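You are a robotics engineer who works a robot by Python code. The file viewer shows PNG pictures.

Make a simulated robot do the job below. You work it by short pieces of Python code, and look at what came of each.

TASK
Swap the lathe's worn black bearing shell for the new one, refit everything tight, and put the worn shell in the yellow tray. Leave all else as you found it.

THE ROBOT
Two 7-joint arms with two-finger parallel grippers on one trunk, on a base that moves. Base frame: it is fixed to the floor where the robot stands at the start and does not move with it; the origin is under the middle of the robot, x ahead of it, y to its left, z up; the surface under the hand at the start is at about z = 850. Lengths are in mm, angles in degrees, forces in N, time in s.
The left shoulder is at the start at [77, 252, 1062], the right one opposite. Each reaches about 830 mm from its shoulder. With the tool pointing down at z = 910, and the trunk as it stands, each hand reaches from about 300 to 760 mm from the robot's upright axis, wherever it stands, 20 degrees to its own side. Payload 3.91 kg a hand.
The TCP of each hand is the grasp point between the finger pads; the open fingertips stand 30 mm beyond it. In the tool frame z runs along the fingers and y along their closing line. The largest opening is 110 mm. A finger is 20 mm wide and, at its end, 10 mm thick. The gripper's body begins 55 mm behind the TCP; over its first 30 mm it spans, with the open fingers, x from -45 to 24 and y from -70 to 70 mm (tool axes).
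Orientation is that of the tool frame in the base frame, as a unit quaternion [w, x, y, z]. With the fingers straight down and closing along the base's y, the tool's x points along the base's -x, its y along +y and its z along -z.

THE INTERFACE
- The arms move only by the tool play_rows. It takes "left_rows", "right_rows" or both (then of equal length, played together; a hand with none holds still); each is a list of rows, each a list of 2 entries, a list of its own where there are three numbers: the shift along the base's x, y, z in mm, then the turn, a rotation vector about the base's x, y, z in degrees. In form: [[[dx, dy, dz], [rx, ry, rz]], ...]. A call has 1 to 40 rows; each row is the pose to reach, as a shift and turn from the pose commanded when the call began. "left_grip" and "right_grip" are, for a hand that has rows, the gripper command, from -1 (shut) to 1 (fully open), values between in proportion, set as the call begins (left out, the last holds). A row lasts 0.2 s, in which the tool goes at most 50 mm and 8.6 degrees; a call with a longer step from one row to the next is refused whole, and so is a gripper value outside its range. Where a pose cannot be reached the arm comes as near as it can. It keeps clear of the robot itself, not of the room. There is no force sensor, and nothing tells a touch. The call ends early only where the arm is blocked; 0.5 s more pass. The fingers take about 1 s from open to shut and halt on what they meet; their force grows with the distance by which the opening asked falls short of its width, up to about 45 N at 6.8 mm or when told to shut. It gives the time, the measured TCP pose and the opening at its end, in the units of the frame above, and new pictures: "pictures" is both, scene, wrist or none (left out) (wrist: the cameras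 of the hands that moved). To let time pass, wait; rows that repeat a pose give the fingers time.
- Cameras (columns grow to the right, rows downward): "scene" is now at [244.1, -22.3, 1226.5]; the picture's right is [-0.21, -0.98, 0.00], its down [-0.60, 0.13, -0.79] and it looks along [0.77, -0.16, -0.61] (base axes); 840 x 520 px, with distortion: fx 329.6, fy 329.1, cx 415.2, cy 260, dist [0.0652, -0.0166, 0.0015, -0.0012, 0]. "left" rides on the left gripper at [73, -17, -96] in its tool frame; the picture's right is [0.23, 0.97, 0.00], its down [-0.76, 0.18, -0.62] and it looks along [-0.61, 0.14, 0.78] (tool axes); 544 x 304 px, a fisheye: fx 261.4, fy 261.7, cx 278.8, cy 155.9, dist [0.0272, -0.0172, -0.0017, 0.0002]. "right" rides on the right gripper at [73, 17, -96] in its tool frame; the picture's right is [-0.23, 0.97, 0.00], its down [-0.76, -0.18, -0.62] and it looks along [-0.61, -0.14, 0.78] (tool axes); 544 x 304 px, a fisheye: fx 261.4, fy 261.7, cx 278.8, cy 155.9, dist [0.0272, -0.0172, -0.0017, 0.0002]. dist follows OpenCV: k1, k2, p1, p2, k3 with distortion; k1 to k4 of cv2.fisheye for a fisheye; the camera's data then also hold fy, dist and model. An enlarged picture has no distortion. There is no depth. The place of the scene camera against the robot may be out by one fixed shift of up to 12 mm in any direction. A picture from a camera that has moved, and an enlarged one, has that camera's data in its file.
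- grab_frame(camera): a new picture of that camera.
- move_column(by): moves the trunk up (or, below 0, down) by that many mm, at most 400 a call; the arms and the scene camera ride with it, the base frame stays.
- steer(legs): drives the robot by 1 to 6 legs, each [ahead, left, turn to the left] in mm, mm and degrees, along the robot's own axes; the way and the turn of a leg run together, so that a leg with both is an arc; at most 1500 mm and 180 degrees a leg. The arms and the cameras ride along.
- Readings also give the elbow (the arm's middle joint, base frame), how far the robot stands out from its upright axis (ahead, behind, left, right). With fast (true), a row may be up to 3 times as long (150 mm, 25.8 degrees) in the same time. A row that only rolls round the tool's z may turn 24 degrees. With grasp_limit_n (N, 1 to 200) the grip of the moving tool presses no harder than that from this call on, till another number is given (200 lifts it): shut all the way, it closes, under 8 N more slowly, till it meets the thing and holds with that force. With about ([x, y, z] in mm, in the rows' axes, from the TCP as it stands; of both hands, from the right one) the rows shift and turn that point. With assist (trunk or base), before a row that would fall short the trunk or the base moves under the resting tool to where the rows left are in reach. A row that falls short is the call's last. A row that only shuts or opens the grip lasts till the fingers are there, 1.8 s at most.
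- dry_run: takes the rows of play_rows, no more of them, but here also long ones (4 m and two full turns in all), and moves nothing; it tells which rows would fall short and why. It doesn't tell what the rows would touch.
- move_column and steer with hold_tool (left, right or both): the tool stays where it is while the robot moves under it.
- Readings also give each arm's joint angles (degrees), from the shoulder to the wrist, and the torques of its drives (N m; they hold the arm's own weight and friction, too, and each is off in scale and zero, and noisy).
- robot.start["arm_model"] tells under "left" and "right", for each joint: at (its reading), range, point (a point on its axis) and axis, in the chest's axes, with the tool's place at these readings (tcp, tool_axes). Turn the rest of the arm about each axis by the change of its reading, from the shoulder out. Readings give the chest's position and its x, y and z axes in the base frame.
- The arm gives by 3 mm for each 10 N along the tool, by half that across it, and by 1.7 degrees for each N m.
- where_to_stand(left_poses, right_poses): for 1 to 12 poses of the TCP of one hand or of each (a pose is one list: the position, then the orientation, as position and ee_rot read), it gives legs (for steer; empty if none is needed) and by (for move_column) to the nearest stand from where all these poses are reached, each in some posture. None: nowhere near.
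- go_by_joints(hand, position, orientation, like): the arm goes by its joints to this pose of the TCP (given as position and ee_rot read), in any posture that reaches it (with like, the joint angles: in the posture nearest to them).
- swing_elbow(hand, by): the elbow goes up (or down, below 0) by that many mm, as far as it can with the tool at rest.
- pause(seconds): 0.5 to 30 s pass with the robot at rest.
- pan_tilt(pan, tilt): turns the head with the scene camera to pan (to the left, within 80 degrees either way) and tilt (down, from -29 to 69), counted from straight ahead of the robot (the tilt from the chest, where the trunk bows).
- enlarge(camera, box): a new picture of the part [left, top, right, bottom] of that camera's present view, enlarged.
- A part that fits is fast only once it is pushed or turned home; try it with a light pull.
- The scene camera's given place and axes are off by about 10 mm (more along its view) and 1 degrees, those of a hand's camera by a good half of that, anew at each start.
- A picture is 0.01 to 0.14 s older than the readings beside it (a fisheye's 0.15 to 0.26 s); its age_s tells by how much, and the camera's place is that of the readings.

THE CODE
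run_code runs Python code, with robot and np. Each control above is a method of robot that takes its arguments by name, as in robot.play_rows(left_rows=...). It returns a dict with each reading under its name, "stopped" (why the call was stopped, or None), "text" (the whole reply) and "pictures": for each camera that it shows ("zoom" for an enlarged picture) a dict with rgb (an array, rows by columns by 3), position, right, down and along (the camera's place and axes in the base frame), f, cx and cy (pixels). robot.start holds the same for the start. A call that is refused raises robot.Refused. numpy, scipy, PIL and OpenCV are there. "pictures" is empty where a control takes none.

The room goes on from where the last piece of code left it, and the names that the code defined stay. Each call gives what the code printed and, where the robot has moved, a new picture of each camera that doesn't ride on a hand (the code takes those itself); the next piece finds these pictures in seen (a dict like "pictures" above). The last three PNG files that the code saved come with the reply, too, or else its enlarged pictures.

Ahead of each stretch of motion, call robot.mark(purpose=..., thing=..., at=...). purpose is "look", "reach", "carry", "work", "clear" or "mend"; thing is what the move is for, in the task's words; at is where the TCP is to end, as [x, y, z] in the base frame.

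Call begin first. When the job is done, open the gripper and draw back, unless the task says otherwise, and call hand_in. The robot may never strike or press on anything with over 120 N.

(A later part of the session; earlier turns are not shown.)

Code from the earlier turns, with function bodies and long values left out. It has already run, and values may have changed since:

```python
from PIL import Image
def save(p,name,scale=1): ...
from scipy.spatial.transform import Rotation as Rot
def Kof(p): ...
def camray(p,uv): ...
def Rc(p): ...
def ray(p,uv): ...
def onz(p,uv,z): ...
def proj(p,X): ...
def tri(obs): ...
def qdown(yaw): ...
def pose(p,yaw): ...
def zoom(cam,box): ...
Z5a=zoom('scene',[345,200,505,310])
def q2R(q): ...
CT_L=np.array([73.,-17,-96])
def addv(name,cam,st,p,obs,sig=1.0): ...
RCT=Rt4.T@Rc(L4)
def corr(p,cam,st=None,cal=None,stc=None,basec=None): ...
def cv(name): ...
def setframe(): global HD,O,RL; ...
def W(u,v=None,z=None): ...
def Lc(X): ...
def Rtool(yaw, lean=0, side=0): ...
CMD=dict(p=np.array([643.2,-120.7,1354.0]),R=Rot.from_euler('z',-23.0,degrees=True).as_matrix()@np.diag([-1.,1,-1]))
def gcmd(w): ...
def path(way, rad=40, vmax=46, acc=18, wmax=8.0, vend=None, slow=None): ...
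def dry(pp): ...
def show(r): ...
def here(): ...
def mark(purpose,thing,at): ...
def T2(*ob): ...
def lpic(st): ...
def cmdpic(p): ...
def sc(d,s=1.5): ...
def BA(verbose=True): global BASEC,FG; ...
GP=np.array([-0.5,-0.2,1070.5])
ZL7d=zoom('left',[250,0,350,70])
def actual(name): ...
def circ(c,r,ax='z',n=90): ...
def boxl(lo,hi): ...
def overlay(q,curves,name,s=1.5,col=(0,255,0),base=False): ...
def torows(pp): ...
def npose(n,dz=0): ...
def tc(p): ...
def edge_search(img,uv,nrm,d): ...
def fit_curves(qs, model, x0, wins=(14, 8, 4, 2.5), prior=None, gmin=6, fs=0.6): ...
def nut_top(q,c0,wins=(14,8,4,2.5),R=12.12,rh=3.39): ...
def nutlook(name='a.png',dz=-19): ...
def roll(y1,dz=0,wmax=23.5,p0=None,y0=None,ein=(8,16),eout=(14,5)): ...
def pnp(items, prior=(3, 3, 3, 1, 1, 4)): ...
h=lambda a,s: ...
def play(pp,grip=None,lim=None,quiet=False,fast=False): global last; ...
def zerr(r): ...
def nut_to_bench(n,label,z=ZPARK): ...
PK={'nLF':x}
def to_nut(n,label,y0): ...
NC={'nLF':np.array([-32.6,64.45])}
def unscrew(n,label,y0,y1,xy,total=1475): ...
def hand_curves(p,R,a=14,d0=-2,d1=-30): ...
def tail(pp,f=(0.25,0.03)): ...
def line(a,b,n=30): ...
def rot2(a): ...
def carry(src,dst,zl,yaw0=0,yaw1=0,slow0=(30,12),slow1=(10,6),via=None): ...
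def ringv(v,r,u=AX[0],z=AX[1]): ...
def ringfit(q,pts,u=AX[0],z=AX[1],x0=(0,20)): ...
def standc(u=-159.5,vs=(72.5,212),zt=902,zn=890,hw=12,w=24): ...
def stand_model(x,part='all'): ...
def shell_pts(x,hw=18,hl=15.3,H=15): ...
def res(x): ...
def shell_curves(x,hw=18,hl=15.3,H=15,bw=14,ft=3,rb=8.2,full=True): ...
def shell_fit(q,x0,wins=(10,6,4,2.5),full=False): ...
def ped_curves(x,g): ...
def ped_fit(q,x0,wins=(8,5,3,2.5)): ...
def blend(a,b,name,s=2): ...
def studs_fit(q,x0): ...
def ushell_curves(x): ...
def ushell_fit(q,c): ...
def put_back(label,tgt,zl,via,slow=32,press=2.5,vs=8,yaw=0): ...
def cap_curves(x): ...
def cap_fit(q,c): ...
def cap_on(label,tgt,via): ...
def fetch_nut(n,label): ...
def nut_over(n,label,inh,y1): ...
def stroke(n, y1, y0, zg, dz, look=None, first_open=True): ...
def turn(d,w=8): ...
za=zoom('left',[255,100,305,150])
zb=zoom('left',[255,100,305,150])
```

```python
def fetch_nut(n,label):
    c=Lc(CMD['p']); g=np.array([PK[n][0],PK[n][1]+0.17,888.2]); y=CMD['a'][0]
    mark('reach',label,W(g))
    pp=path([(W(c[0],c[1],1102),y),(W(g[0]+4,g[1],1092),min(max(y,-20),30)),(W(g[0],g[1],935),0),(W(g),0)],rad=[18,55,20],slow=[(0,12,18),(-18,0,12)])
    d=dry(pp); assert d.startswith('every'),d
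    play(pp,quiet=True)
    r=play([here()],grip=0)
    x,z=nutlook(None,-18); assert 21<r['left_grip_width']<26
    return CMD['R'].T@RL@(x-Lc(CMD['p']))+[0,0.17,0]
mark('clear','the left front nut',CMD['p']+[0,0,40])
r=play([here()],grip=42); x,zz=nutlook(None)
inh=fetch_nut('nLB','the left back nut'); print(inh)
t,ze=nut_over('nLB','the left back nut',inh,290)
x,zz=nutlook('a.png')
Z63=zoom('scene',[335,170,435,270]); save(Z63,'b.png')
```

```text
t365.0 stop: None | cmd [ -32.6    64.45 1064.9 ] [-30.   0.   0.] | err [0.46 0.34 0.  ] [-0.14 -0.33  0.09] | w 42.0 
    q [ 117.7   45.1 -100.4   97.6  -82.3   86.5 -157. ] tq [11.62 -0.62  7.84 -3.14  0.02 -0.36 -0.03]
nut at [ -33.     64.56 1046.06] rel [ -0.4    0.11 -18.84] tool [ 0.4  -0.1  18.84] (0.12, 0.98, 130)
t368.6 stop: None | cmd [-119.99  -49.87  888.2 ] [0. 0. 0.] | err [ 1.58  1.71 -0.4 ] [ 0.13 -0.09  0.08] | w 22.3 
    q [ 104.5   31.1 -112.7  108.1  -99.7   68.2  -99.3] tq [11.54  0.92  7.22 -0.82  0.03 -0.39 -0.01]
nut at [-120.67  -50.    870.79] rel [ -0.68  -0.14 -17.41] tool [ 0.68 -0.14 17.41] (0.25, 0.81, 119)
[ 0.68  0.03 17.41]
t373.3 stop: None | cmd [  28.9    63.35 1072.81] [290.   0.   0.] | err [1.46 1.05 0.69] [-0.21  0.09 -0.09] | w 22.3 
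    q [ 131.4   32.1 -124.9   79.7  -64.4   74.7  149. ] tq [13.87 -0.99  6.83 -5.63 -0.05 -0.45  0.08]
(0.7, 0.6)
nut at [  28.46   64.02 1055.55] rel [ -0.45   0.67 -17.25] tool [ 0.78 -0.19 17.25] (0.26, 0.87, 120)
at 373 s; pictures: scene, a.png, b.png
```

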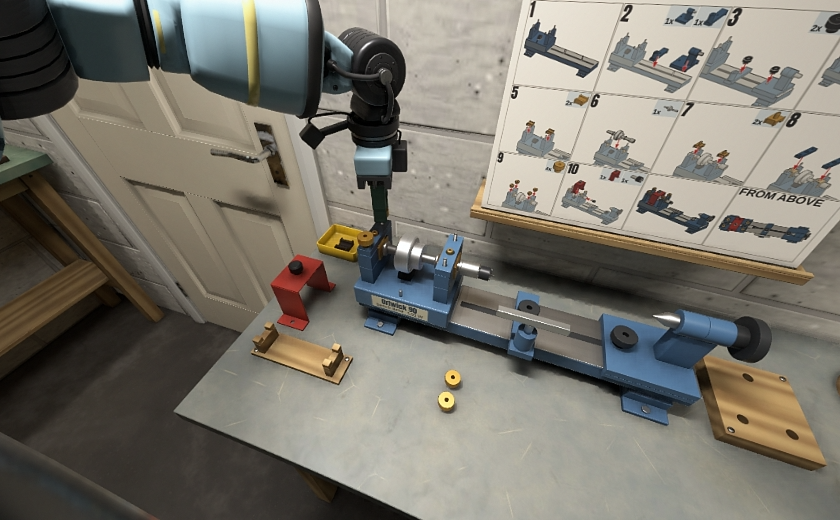

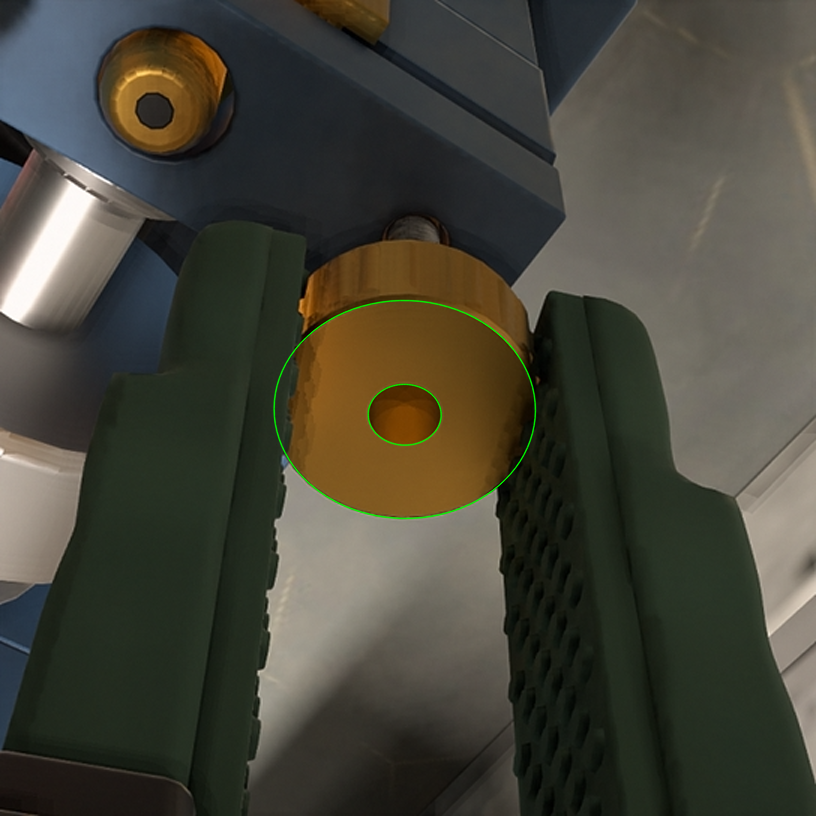

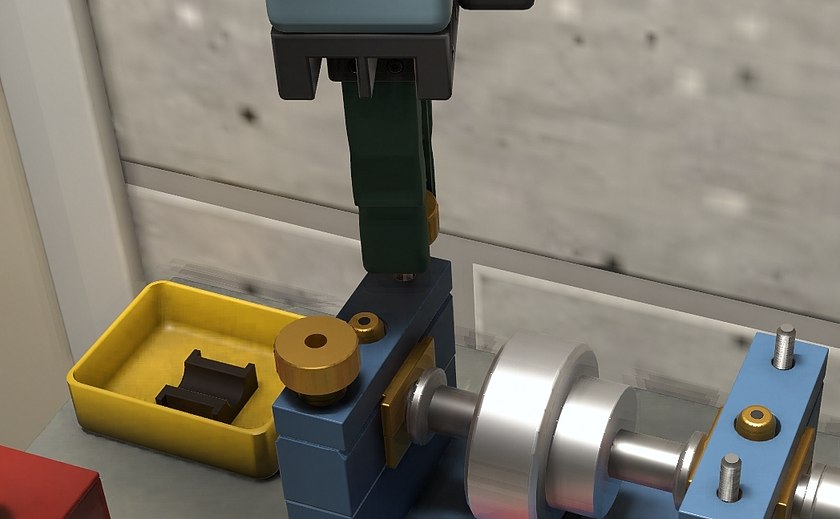

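```python
def screw(n,label,y1,y0,inz,total=1545):
    mark('work',label,W(NC[n][0],NC[n][1],1064.5))
    p=W(NC[n][0],NC[n][1],1050.6+inz-2.0); d=y1-y0
    r=play([np.r_[(p+CMD['p'])/2,y1,0,0],np.r_[p,y1,0,0]]+roll(y0,-d/360,p0=p),quiet=True); done=d
    print(done,zerr(r),r['left_joint torques'][6])
    N=int(np.ceil((total-done)/d-0.02)); d=min(d,(total-done)/N)
    for i in range(N):
        top=max(1046.4,1050.6-done/360); zg=top+18.0
        p=W(NC[n][0],NC[n][1],CMD['p'][2])
        play([here()]+roll(y0+d,zg-CMD['p'][2],p0=p),grip=36,quiet=True)
        if i<N-1: pp=roll(y0,-d/360)
        else:
            pp=roll(y0+72,-0.5,eout=(16,10)); pp+=[np.r_[pp[-1][:3],y,0,0] for y in np.linspace(y0+64,y0,9)]
        r=play([here()]+pp,grip=0,quiet=i<N-1); done+=d
        print(round(done),zerr(r),r['left_joint torques'][6],r['left_grip_width'])
        if r['left_joint torques'][6]<-0.7: break
    return r
r=screw('nLB','the left back nut',290,-28,17.25)
x,zz=nutlook('a.png')
```

```text
318 (1.9, 2.8) -0.07
625 (0.9, 0.6) -0.03 22.2
932 (0.1, 0.3) 0.0 22.1
1238 (0.7, 0.0) 0.03 23.3
t410.5 stop: None | cmd [  28.7    64.   1064.66] [-28.   0.   0.] | err [2.17 1.03 0.84] [-0.13 -0.22  1.12] | w 23.1 
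    q [ 116.7   37.3 -100.3   80.3  -81.3   87.2 -163.4] tq [12.9  -0.51  7.68 -3.05 -0.27 -0.21 -0.88]
1545 (0.8, 1.0) -0.88 23.1
nut at [  28.57   63.88 1046.28] rel [ -0.13  -0.12 -18.38] tool [ 0.06 -0.17 18.38] (0.17, 0.88, 119)
at 410 s; pictures: scene, a.png
```

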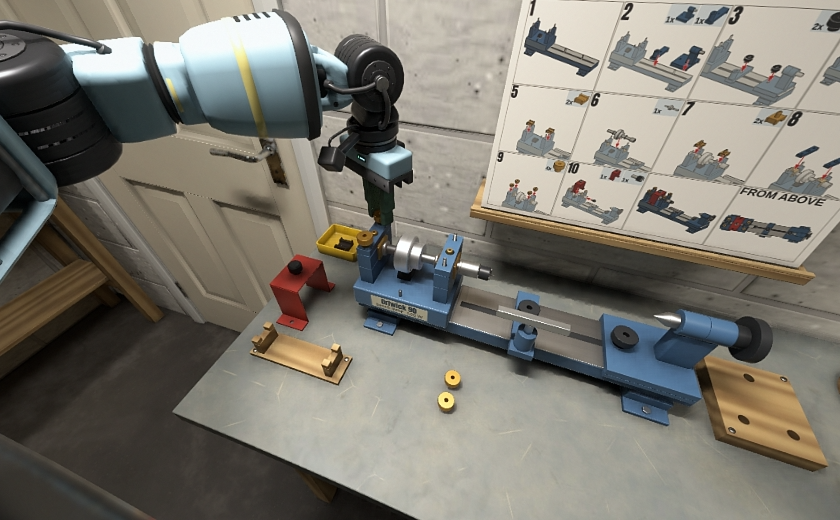

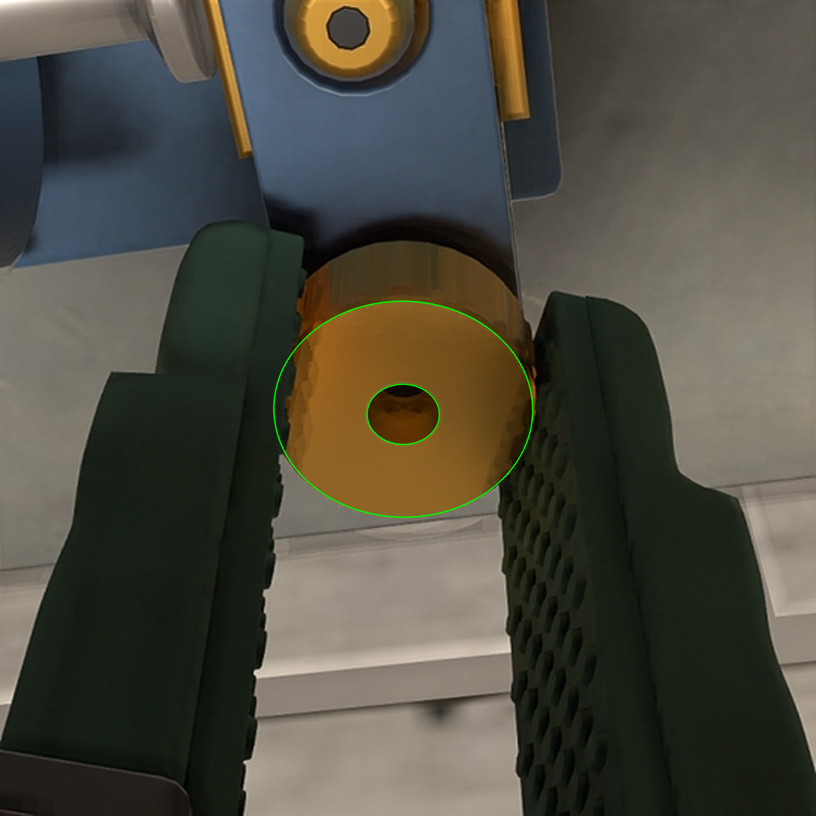

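```python
mark('clear','the left back nut',CMD['p']+[0,0,40])
r=play([here()],grip=42,quiet=True)
inh=fetch_nut('nRF','the right front nut'); print(inh)
t,ze=nut_over('nRF','the right front nut',inh,272)
x,zz=nutlook('b.png'); inz=Lc(CMD['p'])[2]-x[2]
assert np.mean(ze)<2.2 and 16<inz<23
r=screw('nRF','the right front nut',272,-44,inz)
x,zz=nutlook('a.png')
```

```text
t415.2 stop: None | cmd [-158.15 -115.21  888.2 ] [0. 0. 0.] | err [ 0.67  1.23 -0.2 ] [0.  0.  0.1] | w 23.2 
    q [ 105.3   21.  -113.7  110.  -100.1   67.8  -87.2] tq [11.38  0.58  6.96 -0.78  0.09 -0.37  0.09]
nut at [-158.2  -115.31  870.66] rel [ -0.05  -0.1  -17.54] tool [ 0.05 -0.1  17.54] (0.27, 0.75, 130)
[ 0.05  0.07 17.54]
t419.8 stop: None | cmd [ -32.97  -65.45 1072.94] [272.   0.   0.] | err [ 0.72  1.63 -0.64] [-0.19  0.13 -0.42] | w 23.1 
    q [ 136.6   19.5 -126.8   91.2  -59.1   66.9  149. ] tq [11.91  1.55  6.66 -7.15  0.15 -0.37 -0.04]
(-0.6, -0.6)
nut at [ -33.17  -65.57 1055.  ] rel [ -0.2   -0.11 -17.94] tool [-0.1  -0.21 17.94] (0.39, 0.78, 126)
316 (2.2, 1.8) -0.06
623 (-0.2, 0.0) -0.04 22.2
930 (-0.5, 0.7) -0.03 22.3
1238 (1.1, 1.0) 0.13 23.2
t457.1 stop: None | cmd [ -32.9   -65.4  1064.66] [-44.   0.   0.] | err [1.09 1.85 0.04] [-0.25 -0.07 -0.23] | w 22.6 
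    q [ 116.8   27.   -98.5   91.5  -80.8   85.9 -159.4] tq [12.55  1.33  8.12 -3.73 -0.01 -0.32  0.07]
1545 (0.0, 0.0) 0.07 22.6
nut at [ -33.1   -65.42 1046.51] rel [ -0.2   -0.02 -18.15] tool [ 0.13 -0.15 18.15] (0.2, 0.79, 126)
at 457 s; pictures: scene, b.png, a.png
```

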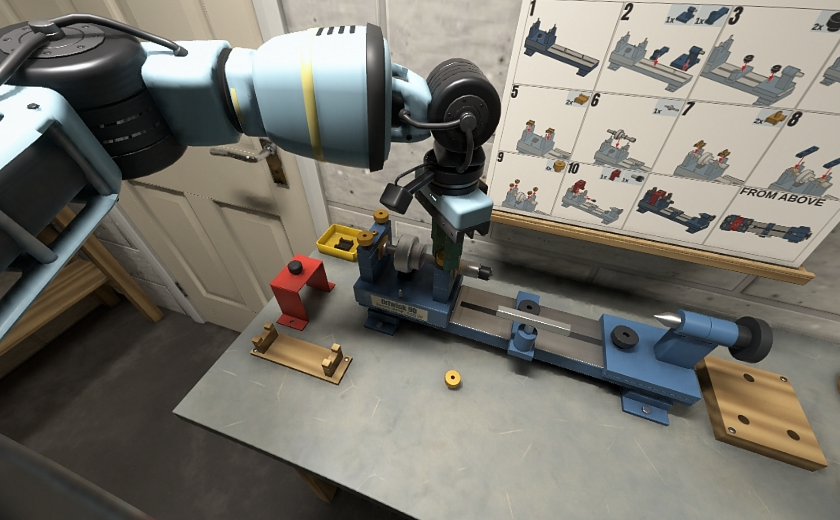

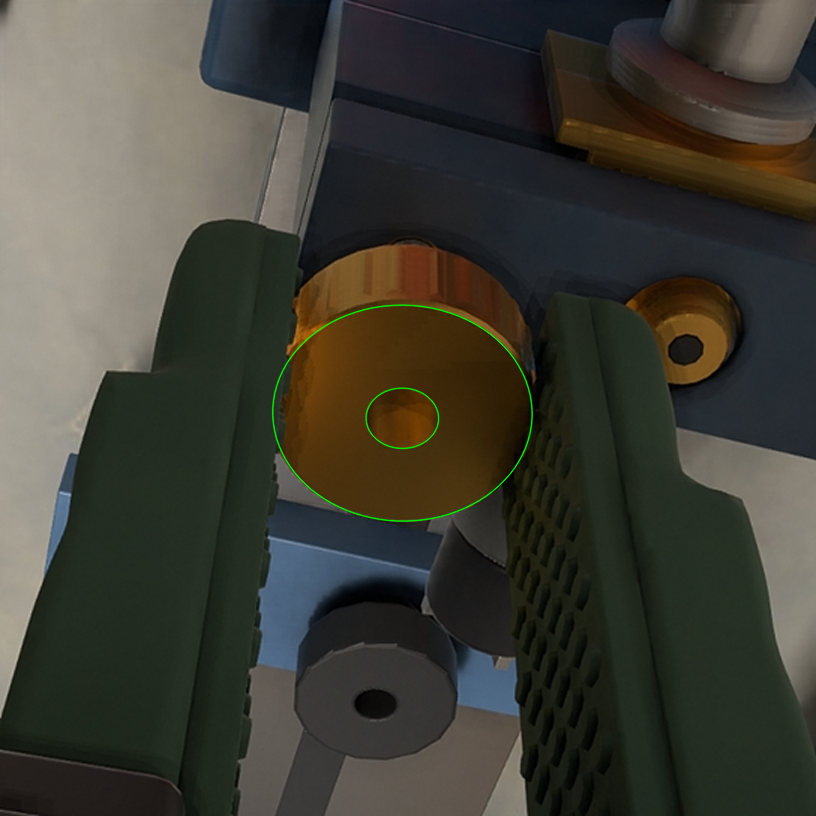

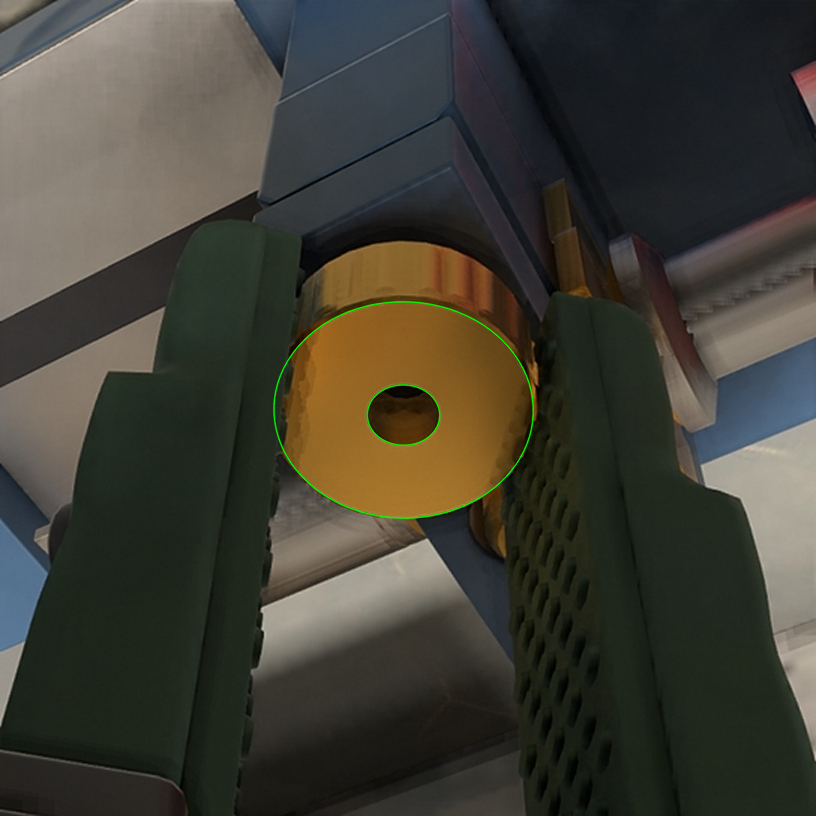

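```python
def snug(n,ya,y0,step=20):
    play([here()]+roll(ya,0,ein=(8,),eout=(8,)),grip=36,quiet=True)
    play([here()],grip=0,quiet=True); hi=0
    while CMD['a'][0]-step>=y0-0.1:
        r=play(turn(-step,7),quiet=True); tq=r['left_joint torques'][6]
        print(round(CMD['a'][0]),tq,r['left_grip_width'],np.degrees(Rot.from_matrix(q2R(r['left_ee_rot'])@CMD['R'].T).as_rotvec())[2].round(2))
        if tq<-0.6: hi+=1
        if hi>=2: break
    return r
r=snug('nRF',76,-44)
x,zz=nutlook('a.png')
```

```text
56 -0.24 23.7 0.45
36 -0.9 22.2 1.05
16 -0.41 24.0 0.72
-4 -0.41 22.2 0.35
-24 -0.58 23.7 0.87
-44 -0.04 22.6 0.03
nut at [ -33.14  -65.4  1046.61] rel [ -0.24   0.   -18.05] tool [ 0.17 -0.16 18.05] (0.2, 0.79, 128)
at 466 s; pictures: scene, a.png
```

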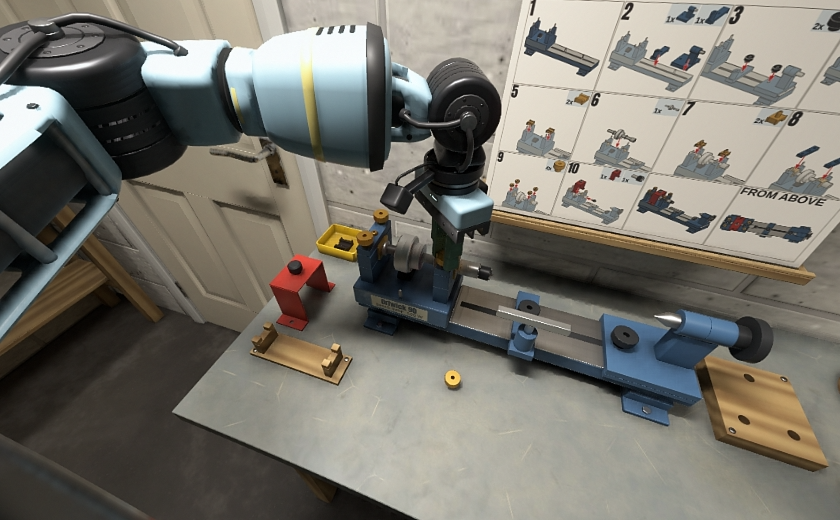

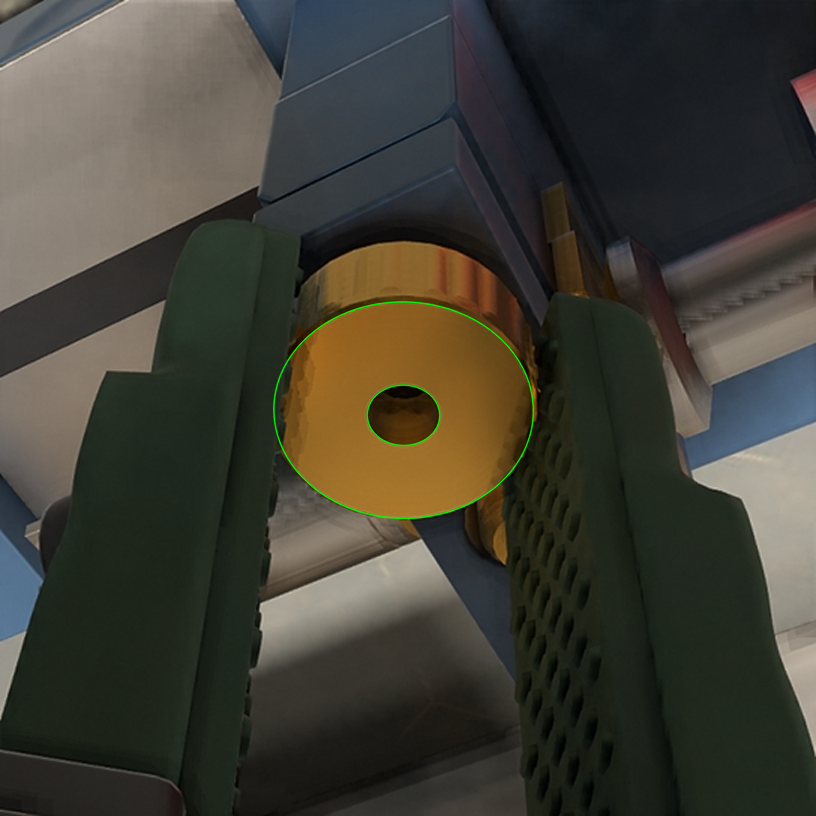

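```python
mark('clear','the right front nut',CMD['p']+[0,0,40])
r=play([here()],grip=42,quiet=True)
inh=fetch_nut('nRB','the right back nut'); print(inh)
t,ze=nut_over('nRB','the right back nut',inh,111)
x,zz=nutlook('b.png'); inz=Lc(CMD['p'])[2]-x[2]
assert np.mean(ze)<2.2 and 16<inz<23
def screw2(n,label,y1,y0,inz,N):
    mark('work',label,W(NC[n][0],NC[n][1],1064.5))
    p=W(NC[n][0],NC[n][1],1050.6+inz-2.0); d=y1-y0
    r=play([np.r_[(p+CMD['p'])/2,y1,0,0],np.r_[p,y1,0,0]]+roll(y0,-d/360,p0=p),quiet=True); done=d
    print(done,zerr(r),r['left_joint torques'][6])
    for i in range(N-1):
        top=max(1046.4,1050.6-done/360); zg=top+18.0
        p=W(NC[n][0],NC[n][1],CMD['p'][2])
        play([here()]+roll(y1,zg-CMD['p'][2],p0=p),grip=36,quiet=True)
        if i<N-2: pp=roll(y0,-d/360-(0.6 if i<2 else 0))
        else:
            pp=roll(y0+56,-0.3,eout=(16,10)); pp+=[np.r_[pp[-1][:3],y,0,0] for y in np.linspace(y0+48,y0,7)]
        r=play([here()]+pp,grip=0,quiet=i<N-2); done+=d
        print(round(done),zerr(r),r['left_joint torques'][6],r['left_grip_width'])
        if r['left_joint torques'][6]<-0.7: break
    return r
r=screw2('nRB','the right back nut',111,-41,inz,10)
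x,zz=nutlook('a.png')
```

```text
t470.2 stop: None | cmd [-120.38 -115.74  888.2 ] [0. 0. 0.] | err [ 1.51  0.64 -0.3 ] [ 0.    0.   -0.03] | w 22.2 
    q [ 104.1   20.2 -112.1  101.9  -97.2   68.2  -94.9] tq [11.78  0.57  7.18 -1.35  0.04 -0.4   0.01]
nut at [-120.62 -115.96  870.8 ] rel [ -0.25  -0.22 -17.4 ] tool [ 0.25 -0.22 17.4 ] (0.28, 0.79, 120)
[ 0.25 -0.05 17.4 ]
t473.5 stop: None | cmd [  29.97  -65.39 1072.8 ] [111.   0.   0.] | err [0.35 1.31 1.3 ] [0.   0.   0.21] | w 22.2 
    q [ 121.    19.7 -105.5   73.4  -74.1   83.8  -16.4] tq [14.2   2.56  6.94 -4.56 -0.33 -0.02  0.06]
(1.3, 0.6)
nut at [  30.16  -65.45 1055.19] rel [  0.19  -0.07 -17.62] tool [ 0.13 -0.15 17.62] (0.25, 0.83, 118)
152 (1.4, 1.7) -0.03
304 (0.6, 0.2) -0.05 23.4
456 (1.4, 1.2) -0.03 23.6
608 (-0.5, 0.1) -0.05 22.1
760 (0.4, -0.9) 0.06 23.7
912 (-0.4, -0.7) -0.03 23.1
1064 (-1.5, -0.4) -0.03 22.1
1216 (0.6, -0.6) -0.09 23.5
1368 (0.5, -0.6) -0.04 22.6
t525.0 stop: None | cmd [  30.1  -65.6 1064.5] [-41.   0.   0.] | err [0.16 0.85 0.  ] [-0.4  -0.28  0.27] | w 23.4 
    q [ 114.    20.8  -96.8   73.6  -82.    87.8 -166.9] tq [14.12  0.58  7.57 -3.23 -0.27 -0.19 -0.45]
1520 (0.0, -0.6) -0.45 23.4
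nut at [  29.9   -65.48 1046.76] rel [ -0.2    0.12 -17.74] tool [ 0.23 -0.04 17.74] (0.15, 0.87, 130)
at 525 s; pictures: scene, b.png, a.png
```

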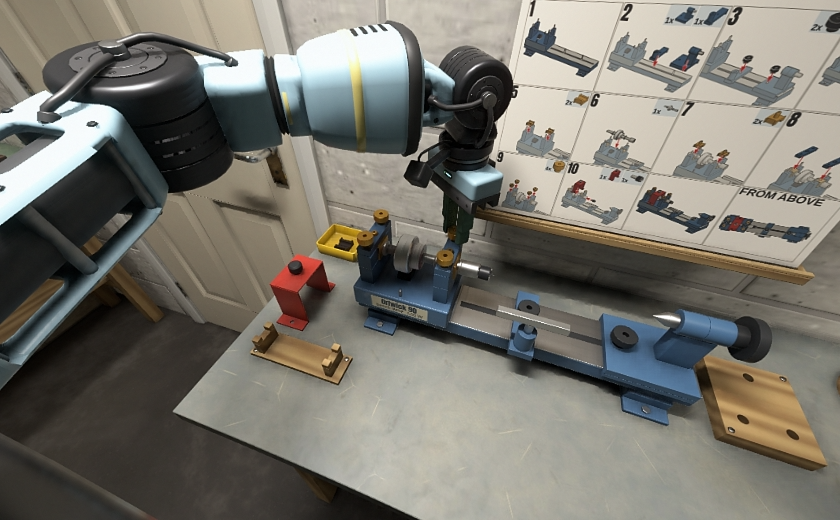

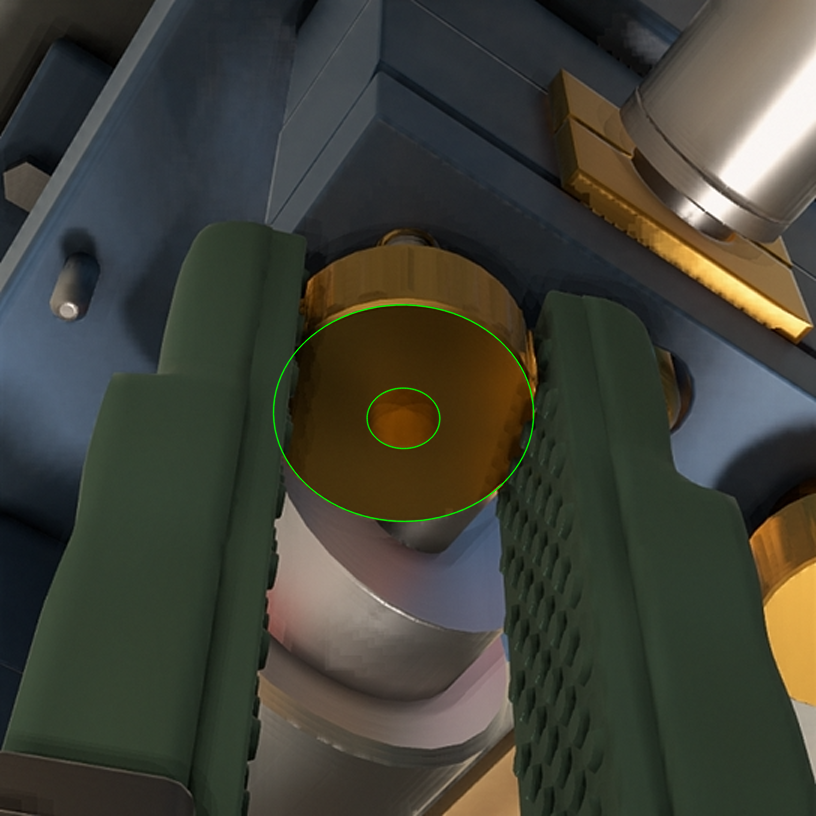

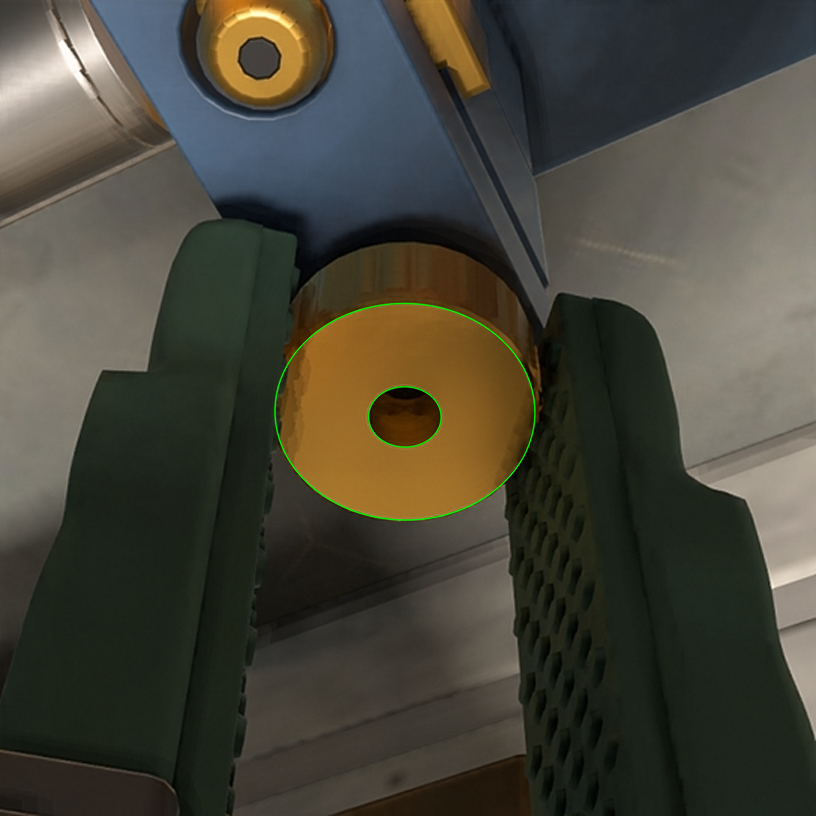

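```python
play([here()]+roll(40,0,ein=(8,),eout=(8,)),grip=36,quiet=True)
play([here()],grip=0,quiet=True)
for i in range(5):
    r=play(turn(-15,7.5),quiet=True); tq=r['left_joint torques'][6]
    print(round(CMD['a'][0]),tq,r['left_grip_width'],np.degrees(Rot.from_matrix(q2R(r['left_ee_rot'])@CMD['R'].T).as_rotvec())[2].round(2))
    if tq<-0.8: break
x,zz=nutlook('a.png')
```

```text
25 -0.75 22.5 0.89
10 -0.6 23.7 0.98
-5 -0.19 23.4 0.29
-20 -0.66 22.2 1.04
-35 -0.67 23.6 1.1
nut at [  29.96  -65.6  1047.  ] rel [ -0.14  -0.   -17.5 ] tool [ 0.11 -0.09 17.5 ] (0.14, 0.84, 128)
at 531 s; pictures: scene, a.png
```

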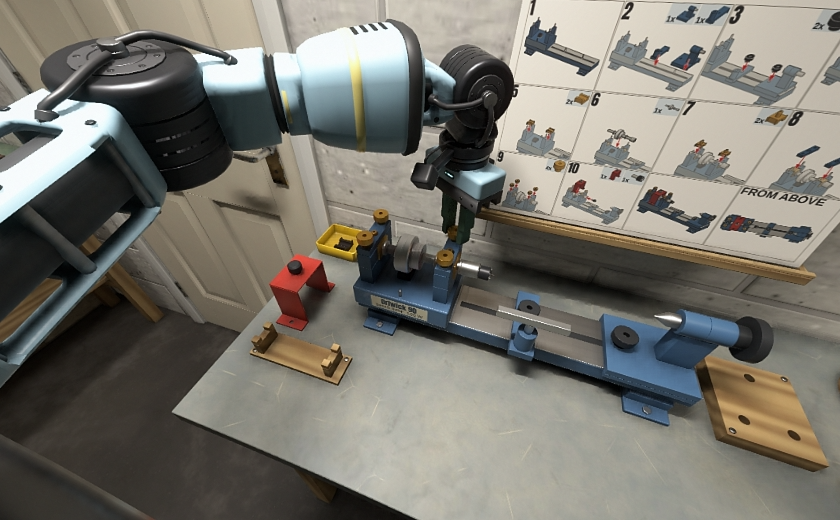

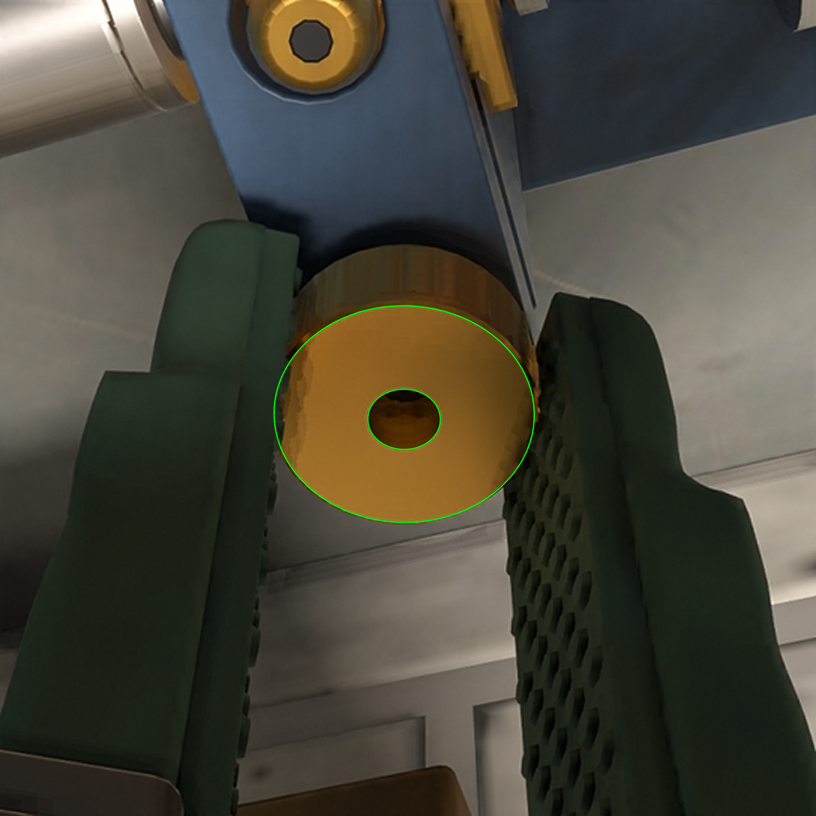

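```python
mark('clear','the right back nut',CMD['p']+[0,0,40])
r=play([here()],grip=42,quiet=True)
c=Lc(CMD['p']); GG=np.array([-55,200,970.5])
mark('reach','the red guard',W(GG))
pp=path([(W(c[0],c[1],1106),-35),(W(-50,185,1104),0),(W(-55,200,1040),0),(W(GG),0)],rad=[18,45,20],slow=[(0,12,18),(-22,0,12)])
d=dry(pp); assert d.startswith('every'),d
r=play(pp)
r=play([here()],grip=0)
ZL64=tc(zoom('left',[250,0,350,70])); ZL64b=tc(zoom('left',[215,0,375,180]))
blend(ZL7d,ZL64,'a.png',1.6)
def at(p,c):
    q=dict(p); R=Rtool(0)@RCT; q.update(position=W(c)+Rtool(0)@CT_L,right=R[:,0],down=R[:,1],along=R[:,2]); return corr(q,'left')
def guard_curves(x,g=(60.6,42.3,28,-86.3,51.1,4.3)):
    u,v,z,a=x[:4]; fu,tu,hv,fz,hu,hr=g
    E=[line([-fu,-hv+1,fz],[-fu,hv-1,fz],20),line([-fu+1,-hv,fz],[-tu-1,-hv,fz],12),line([-fu+1,hv,fz],[-tu-1,hv,fz],12),circ([-hu,0,fz],hr,n=30),line([-tu,hv,fz+5],[-tu,hv,-3],20),line([-tu,-hv,fz+5],[-tu,-hv,-40],20),line([-tu+1,hv,0],[-tu+10,hv,0],10),line([-tu,-hv+5,0],[-tu,hv-1,0],20)]
    return [e@rot2(a).T+[u,v,z] for e in E]
q0=at(ZL7d,GP)
x0,e=fit_curves([q0],guard_curves,[-1.5,-0.5,1039,0],(10,6,4,2.5),prior=[3,3,3,3]); print(x0,x0[:3]-GP,e)
x1,e=fit_curves([ZL64],guard_curves,np.r_[x0[:3]-GP+GG,0],(14,8,4,2.5),prior=[3,3,3,3]); print(x1,x1[:3]-GG,e)
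overlay(ZL64,guard_curves(x1),'b.png',1.6); overlay(q0,guard_curves(x0),'c.png',1.6)
```

```text
t534.6 stop: None | cmd [-55.  200.  970.5] [0. 0. 0.] | err [0.01 0.36 0.8 ] [ 0.27 -0.18 -0.03] | w 41.8 
    q [ 108.4   62.5 -103.7   99.1  -91.    78.4 -142.1] tq [ 9.76 -0.01  7.74 -2.12 -0.06 -0.45  0.1 ]
t535.4 stop: None | cmd [-55.  200.  970.5] [0. 0. 0.] | err [0.02 0.05 0.8 ] [ 0.27 -0.18 -0.03] | w 23.0 
    q [ 108.4   62.5 -103.6   99.1  -91.    78.4 -142. ] tq [ 9.98  0.65  7.32 -2.41 -0.02 -0.2   0.03]
[  -1.52   -0.08 1039.35    0.63] [ -1.02   0.12 -31.15] (0.96, 0.52, 125)
[-55.37 199.75 940.13   0.54] [ -0.37  -0.25 -30.37] (1.06, 0.48, 128)
at 535 s; pictures: scene, a.png, b.png, c.png
```

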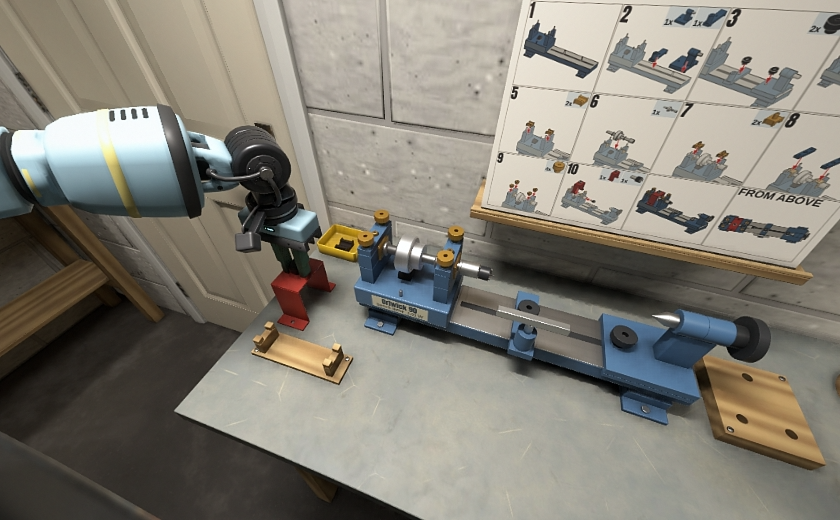

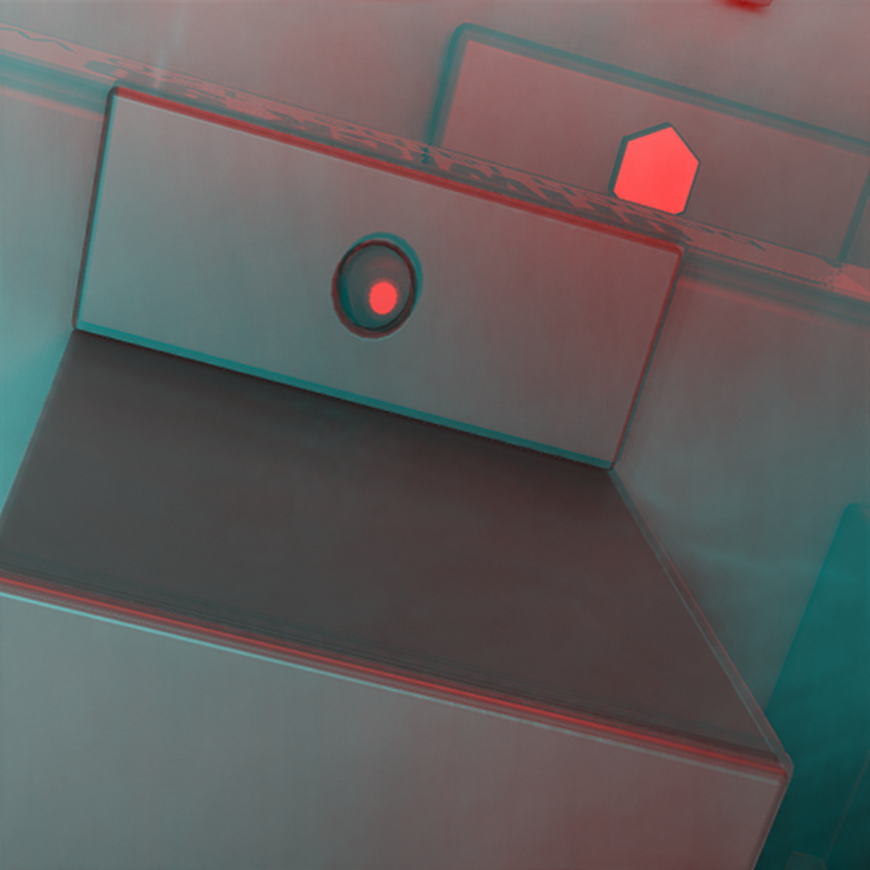

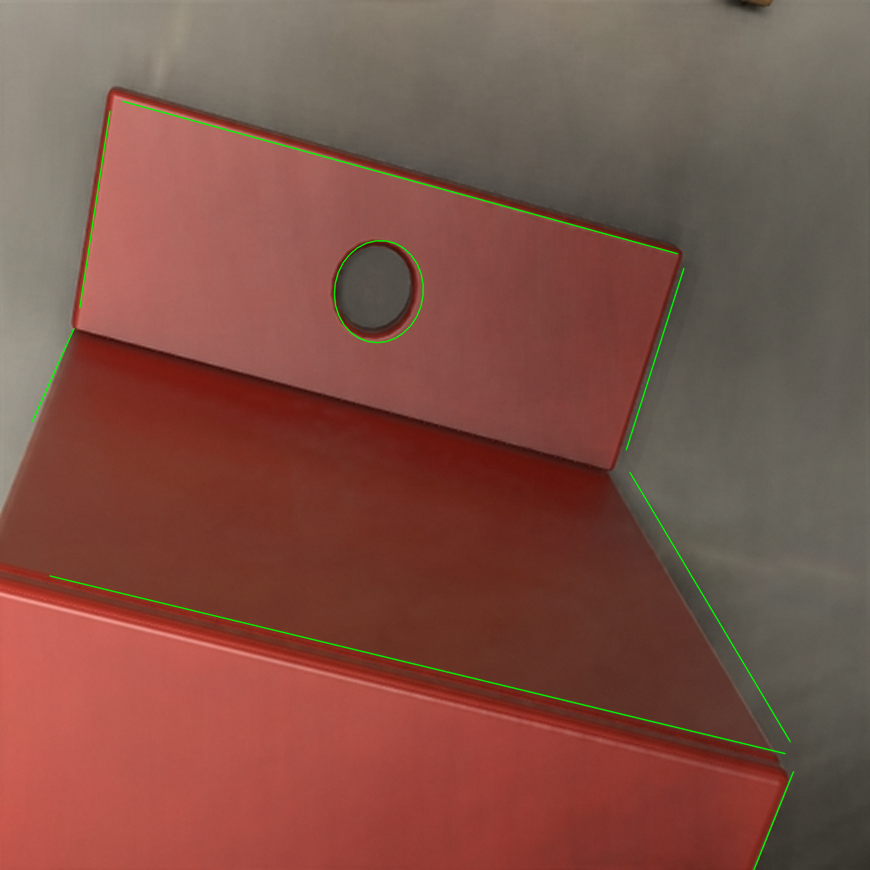

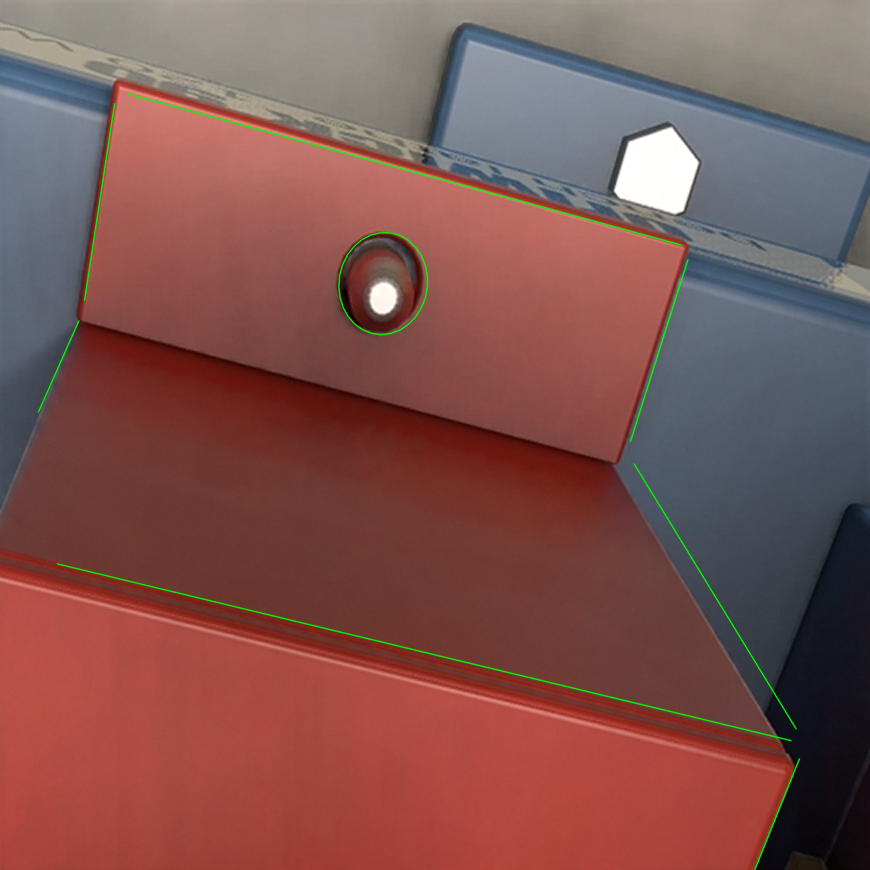

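```python
GF=np.array([-1.2,0.1,1069.7])
mark('carry','the red guard',W(GF))
pp=tail(path([(W(-55,200,1191),0),(W(GF[0],GF[1],1191),0),(W(GF+[0,0,18]),0)],rad=[45,14],vmax=40,acc=14,slow=[(0,10,12),(-20,0,10)]))
d=dry(pp); assert d.startswith('every'),d
r=play(pp); print(zerr(r))
ZL65=tc(zoom('left',[250,0,350,70])); blend(ZL7d,ZL65,'a.png',1.5); save(ZL65,'b.png',1.5)
x2,e=fit_curves([ZL65],guard_curves,np.r_[x1[:3]-GG+Lc(CMD['p']),0.5],(8,4,2.5),prior=[3,3,3,3]); print(x2,x2[:3]-Lc(CMD['p']),e)
Z65=zoom('scene',[345,200,505,310]); save(Z65,'c.png')
```

```text
t539.3 stop: None | cmd [  -1.2    0.1 1087.7] [0. 0. 0.] | err [-0.49  0.59 -1.  ] [ 0.27 -0.18 -0.03] | w 23.0 
    q [ 118.6   33.1  -98.1   87.1  -80.1   89.2 -125.4] tq [13.45  0.68  8.22 -3.36 -0.03 -0.39  0.1 ]
(-1.0, -1.2)
[  -1.54   -0.19 1057.37    0.45] [ -0.34  -0.29 -30.33] (0.9, 0.52, 125)
at 539 s; pictures: scene, a.png, b.png, c.png
```

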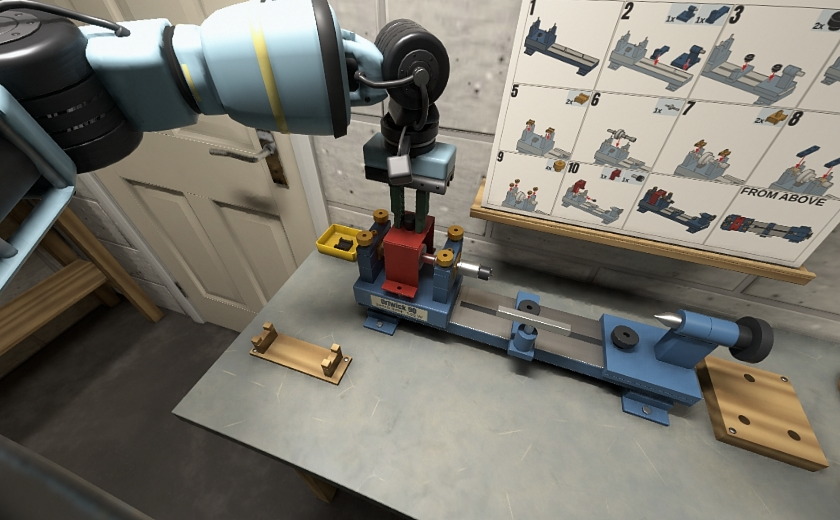

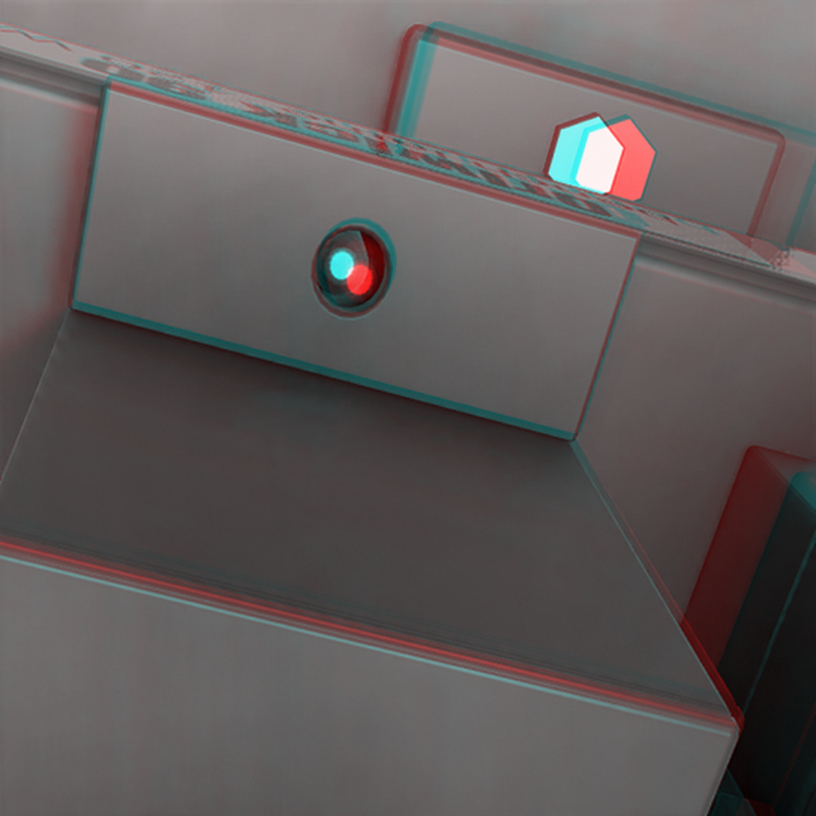

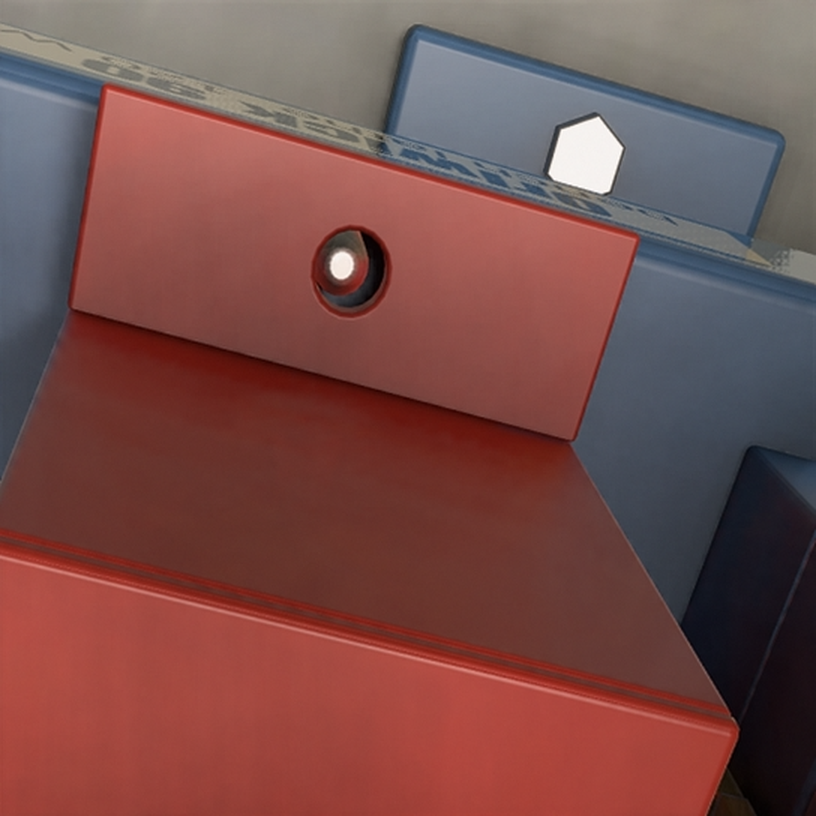

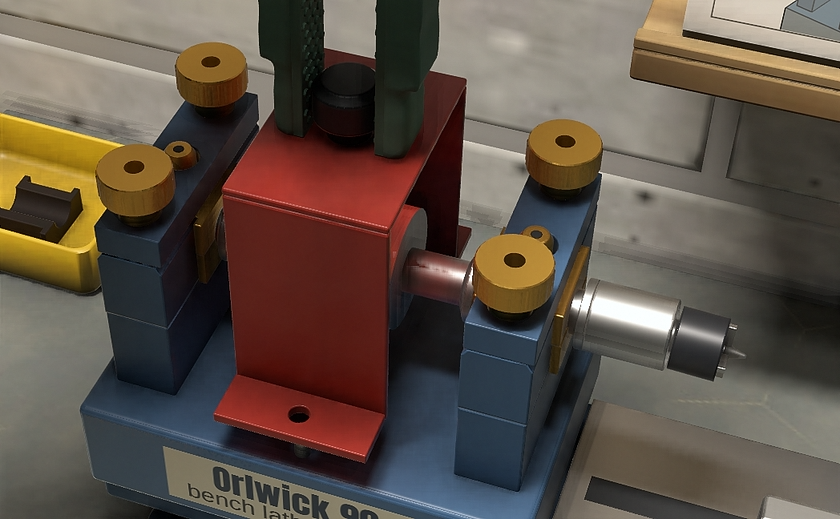

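```python
r=play(path([(W(GF+[0,-0.1,8]),0)],vmax=6,acc=5)); ze=zerr(r); print(ze); assert np.mean(ze)<2.5
r=play(tail(path([(W(GF+[0,-0.1,-2.5]),0)],vmax=6,acc=5),f=(0.2,))); print(zerr(r))
ZL66=tc(zoom('left',[250,0,350,70])); blend(ZL7d,ZL66,'a.png',1.5)
Z66=zoom('scene',[345,200,505,310]); blend(Z5a,Z66,'b.png',1.5)
```

```text
t540.3 stop: None | cmd [  -1.2    0.  1077.7] [0. 0. 0.] | err [0.47 0.43 0.1 ] [ 0.27 -0.18 -0.03] | w 23.0 
    q [ 117.7   33.   -99.2   87.1  -80.5   87.7 -125.6] tq [13.36 -0.18  8.26 -3.72 -0.02 -0.37 -0.02]
(0.1, -0.5)
t541.2 stop: None | cmd [  -1.2    0.  1067.2] [0. 0. 0.] | err [0.09 0.6  2.5 ] [ 0.27 -0.18 -0.03] | w 23.0 
    q [ 116.9   33.   -99.4   87.2  -81.1   87.1 -125.4] tq [11.8  -0.27  5.99 -2.64 -0.07 -0.31  0.16]
(2.5, 3.4)
at 541 s; pictures: scene, a.png, b.png
```

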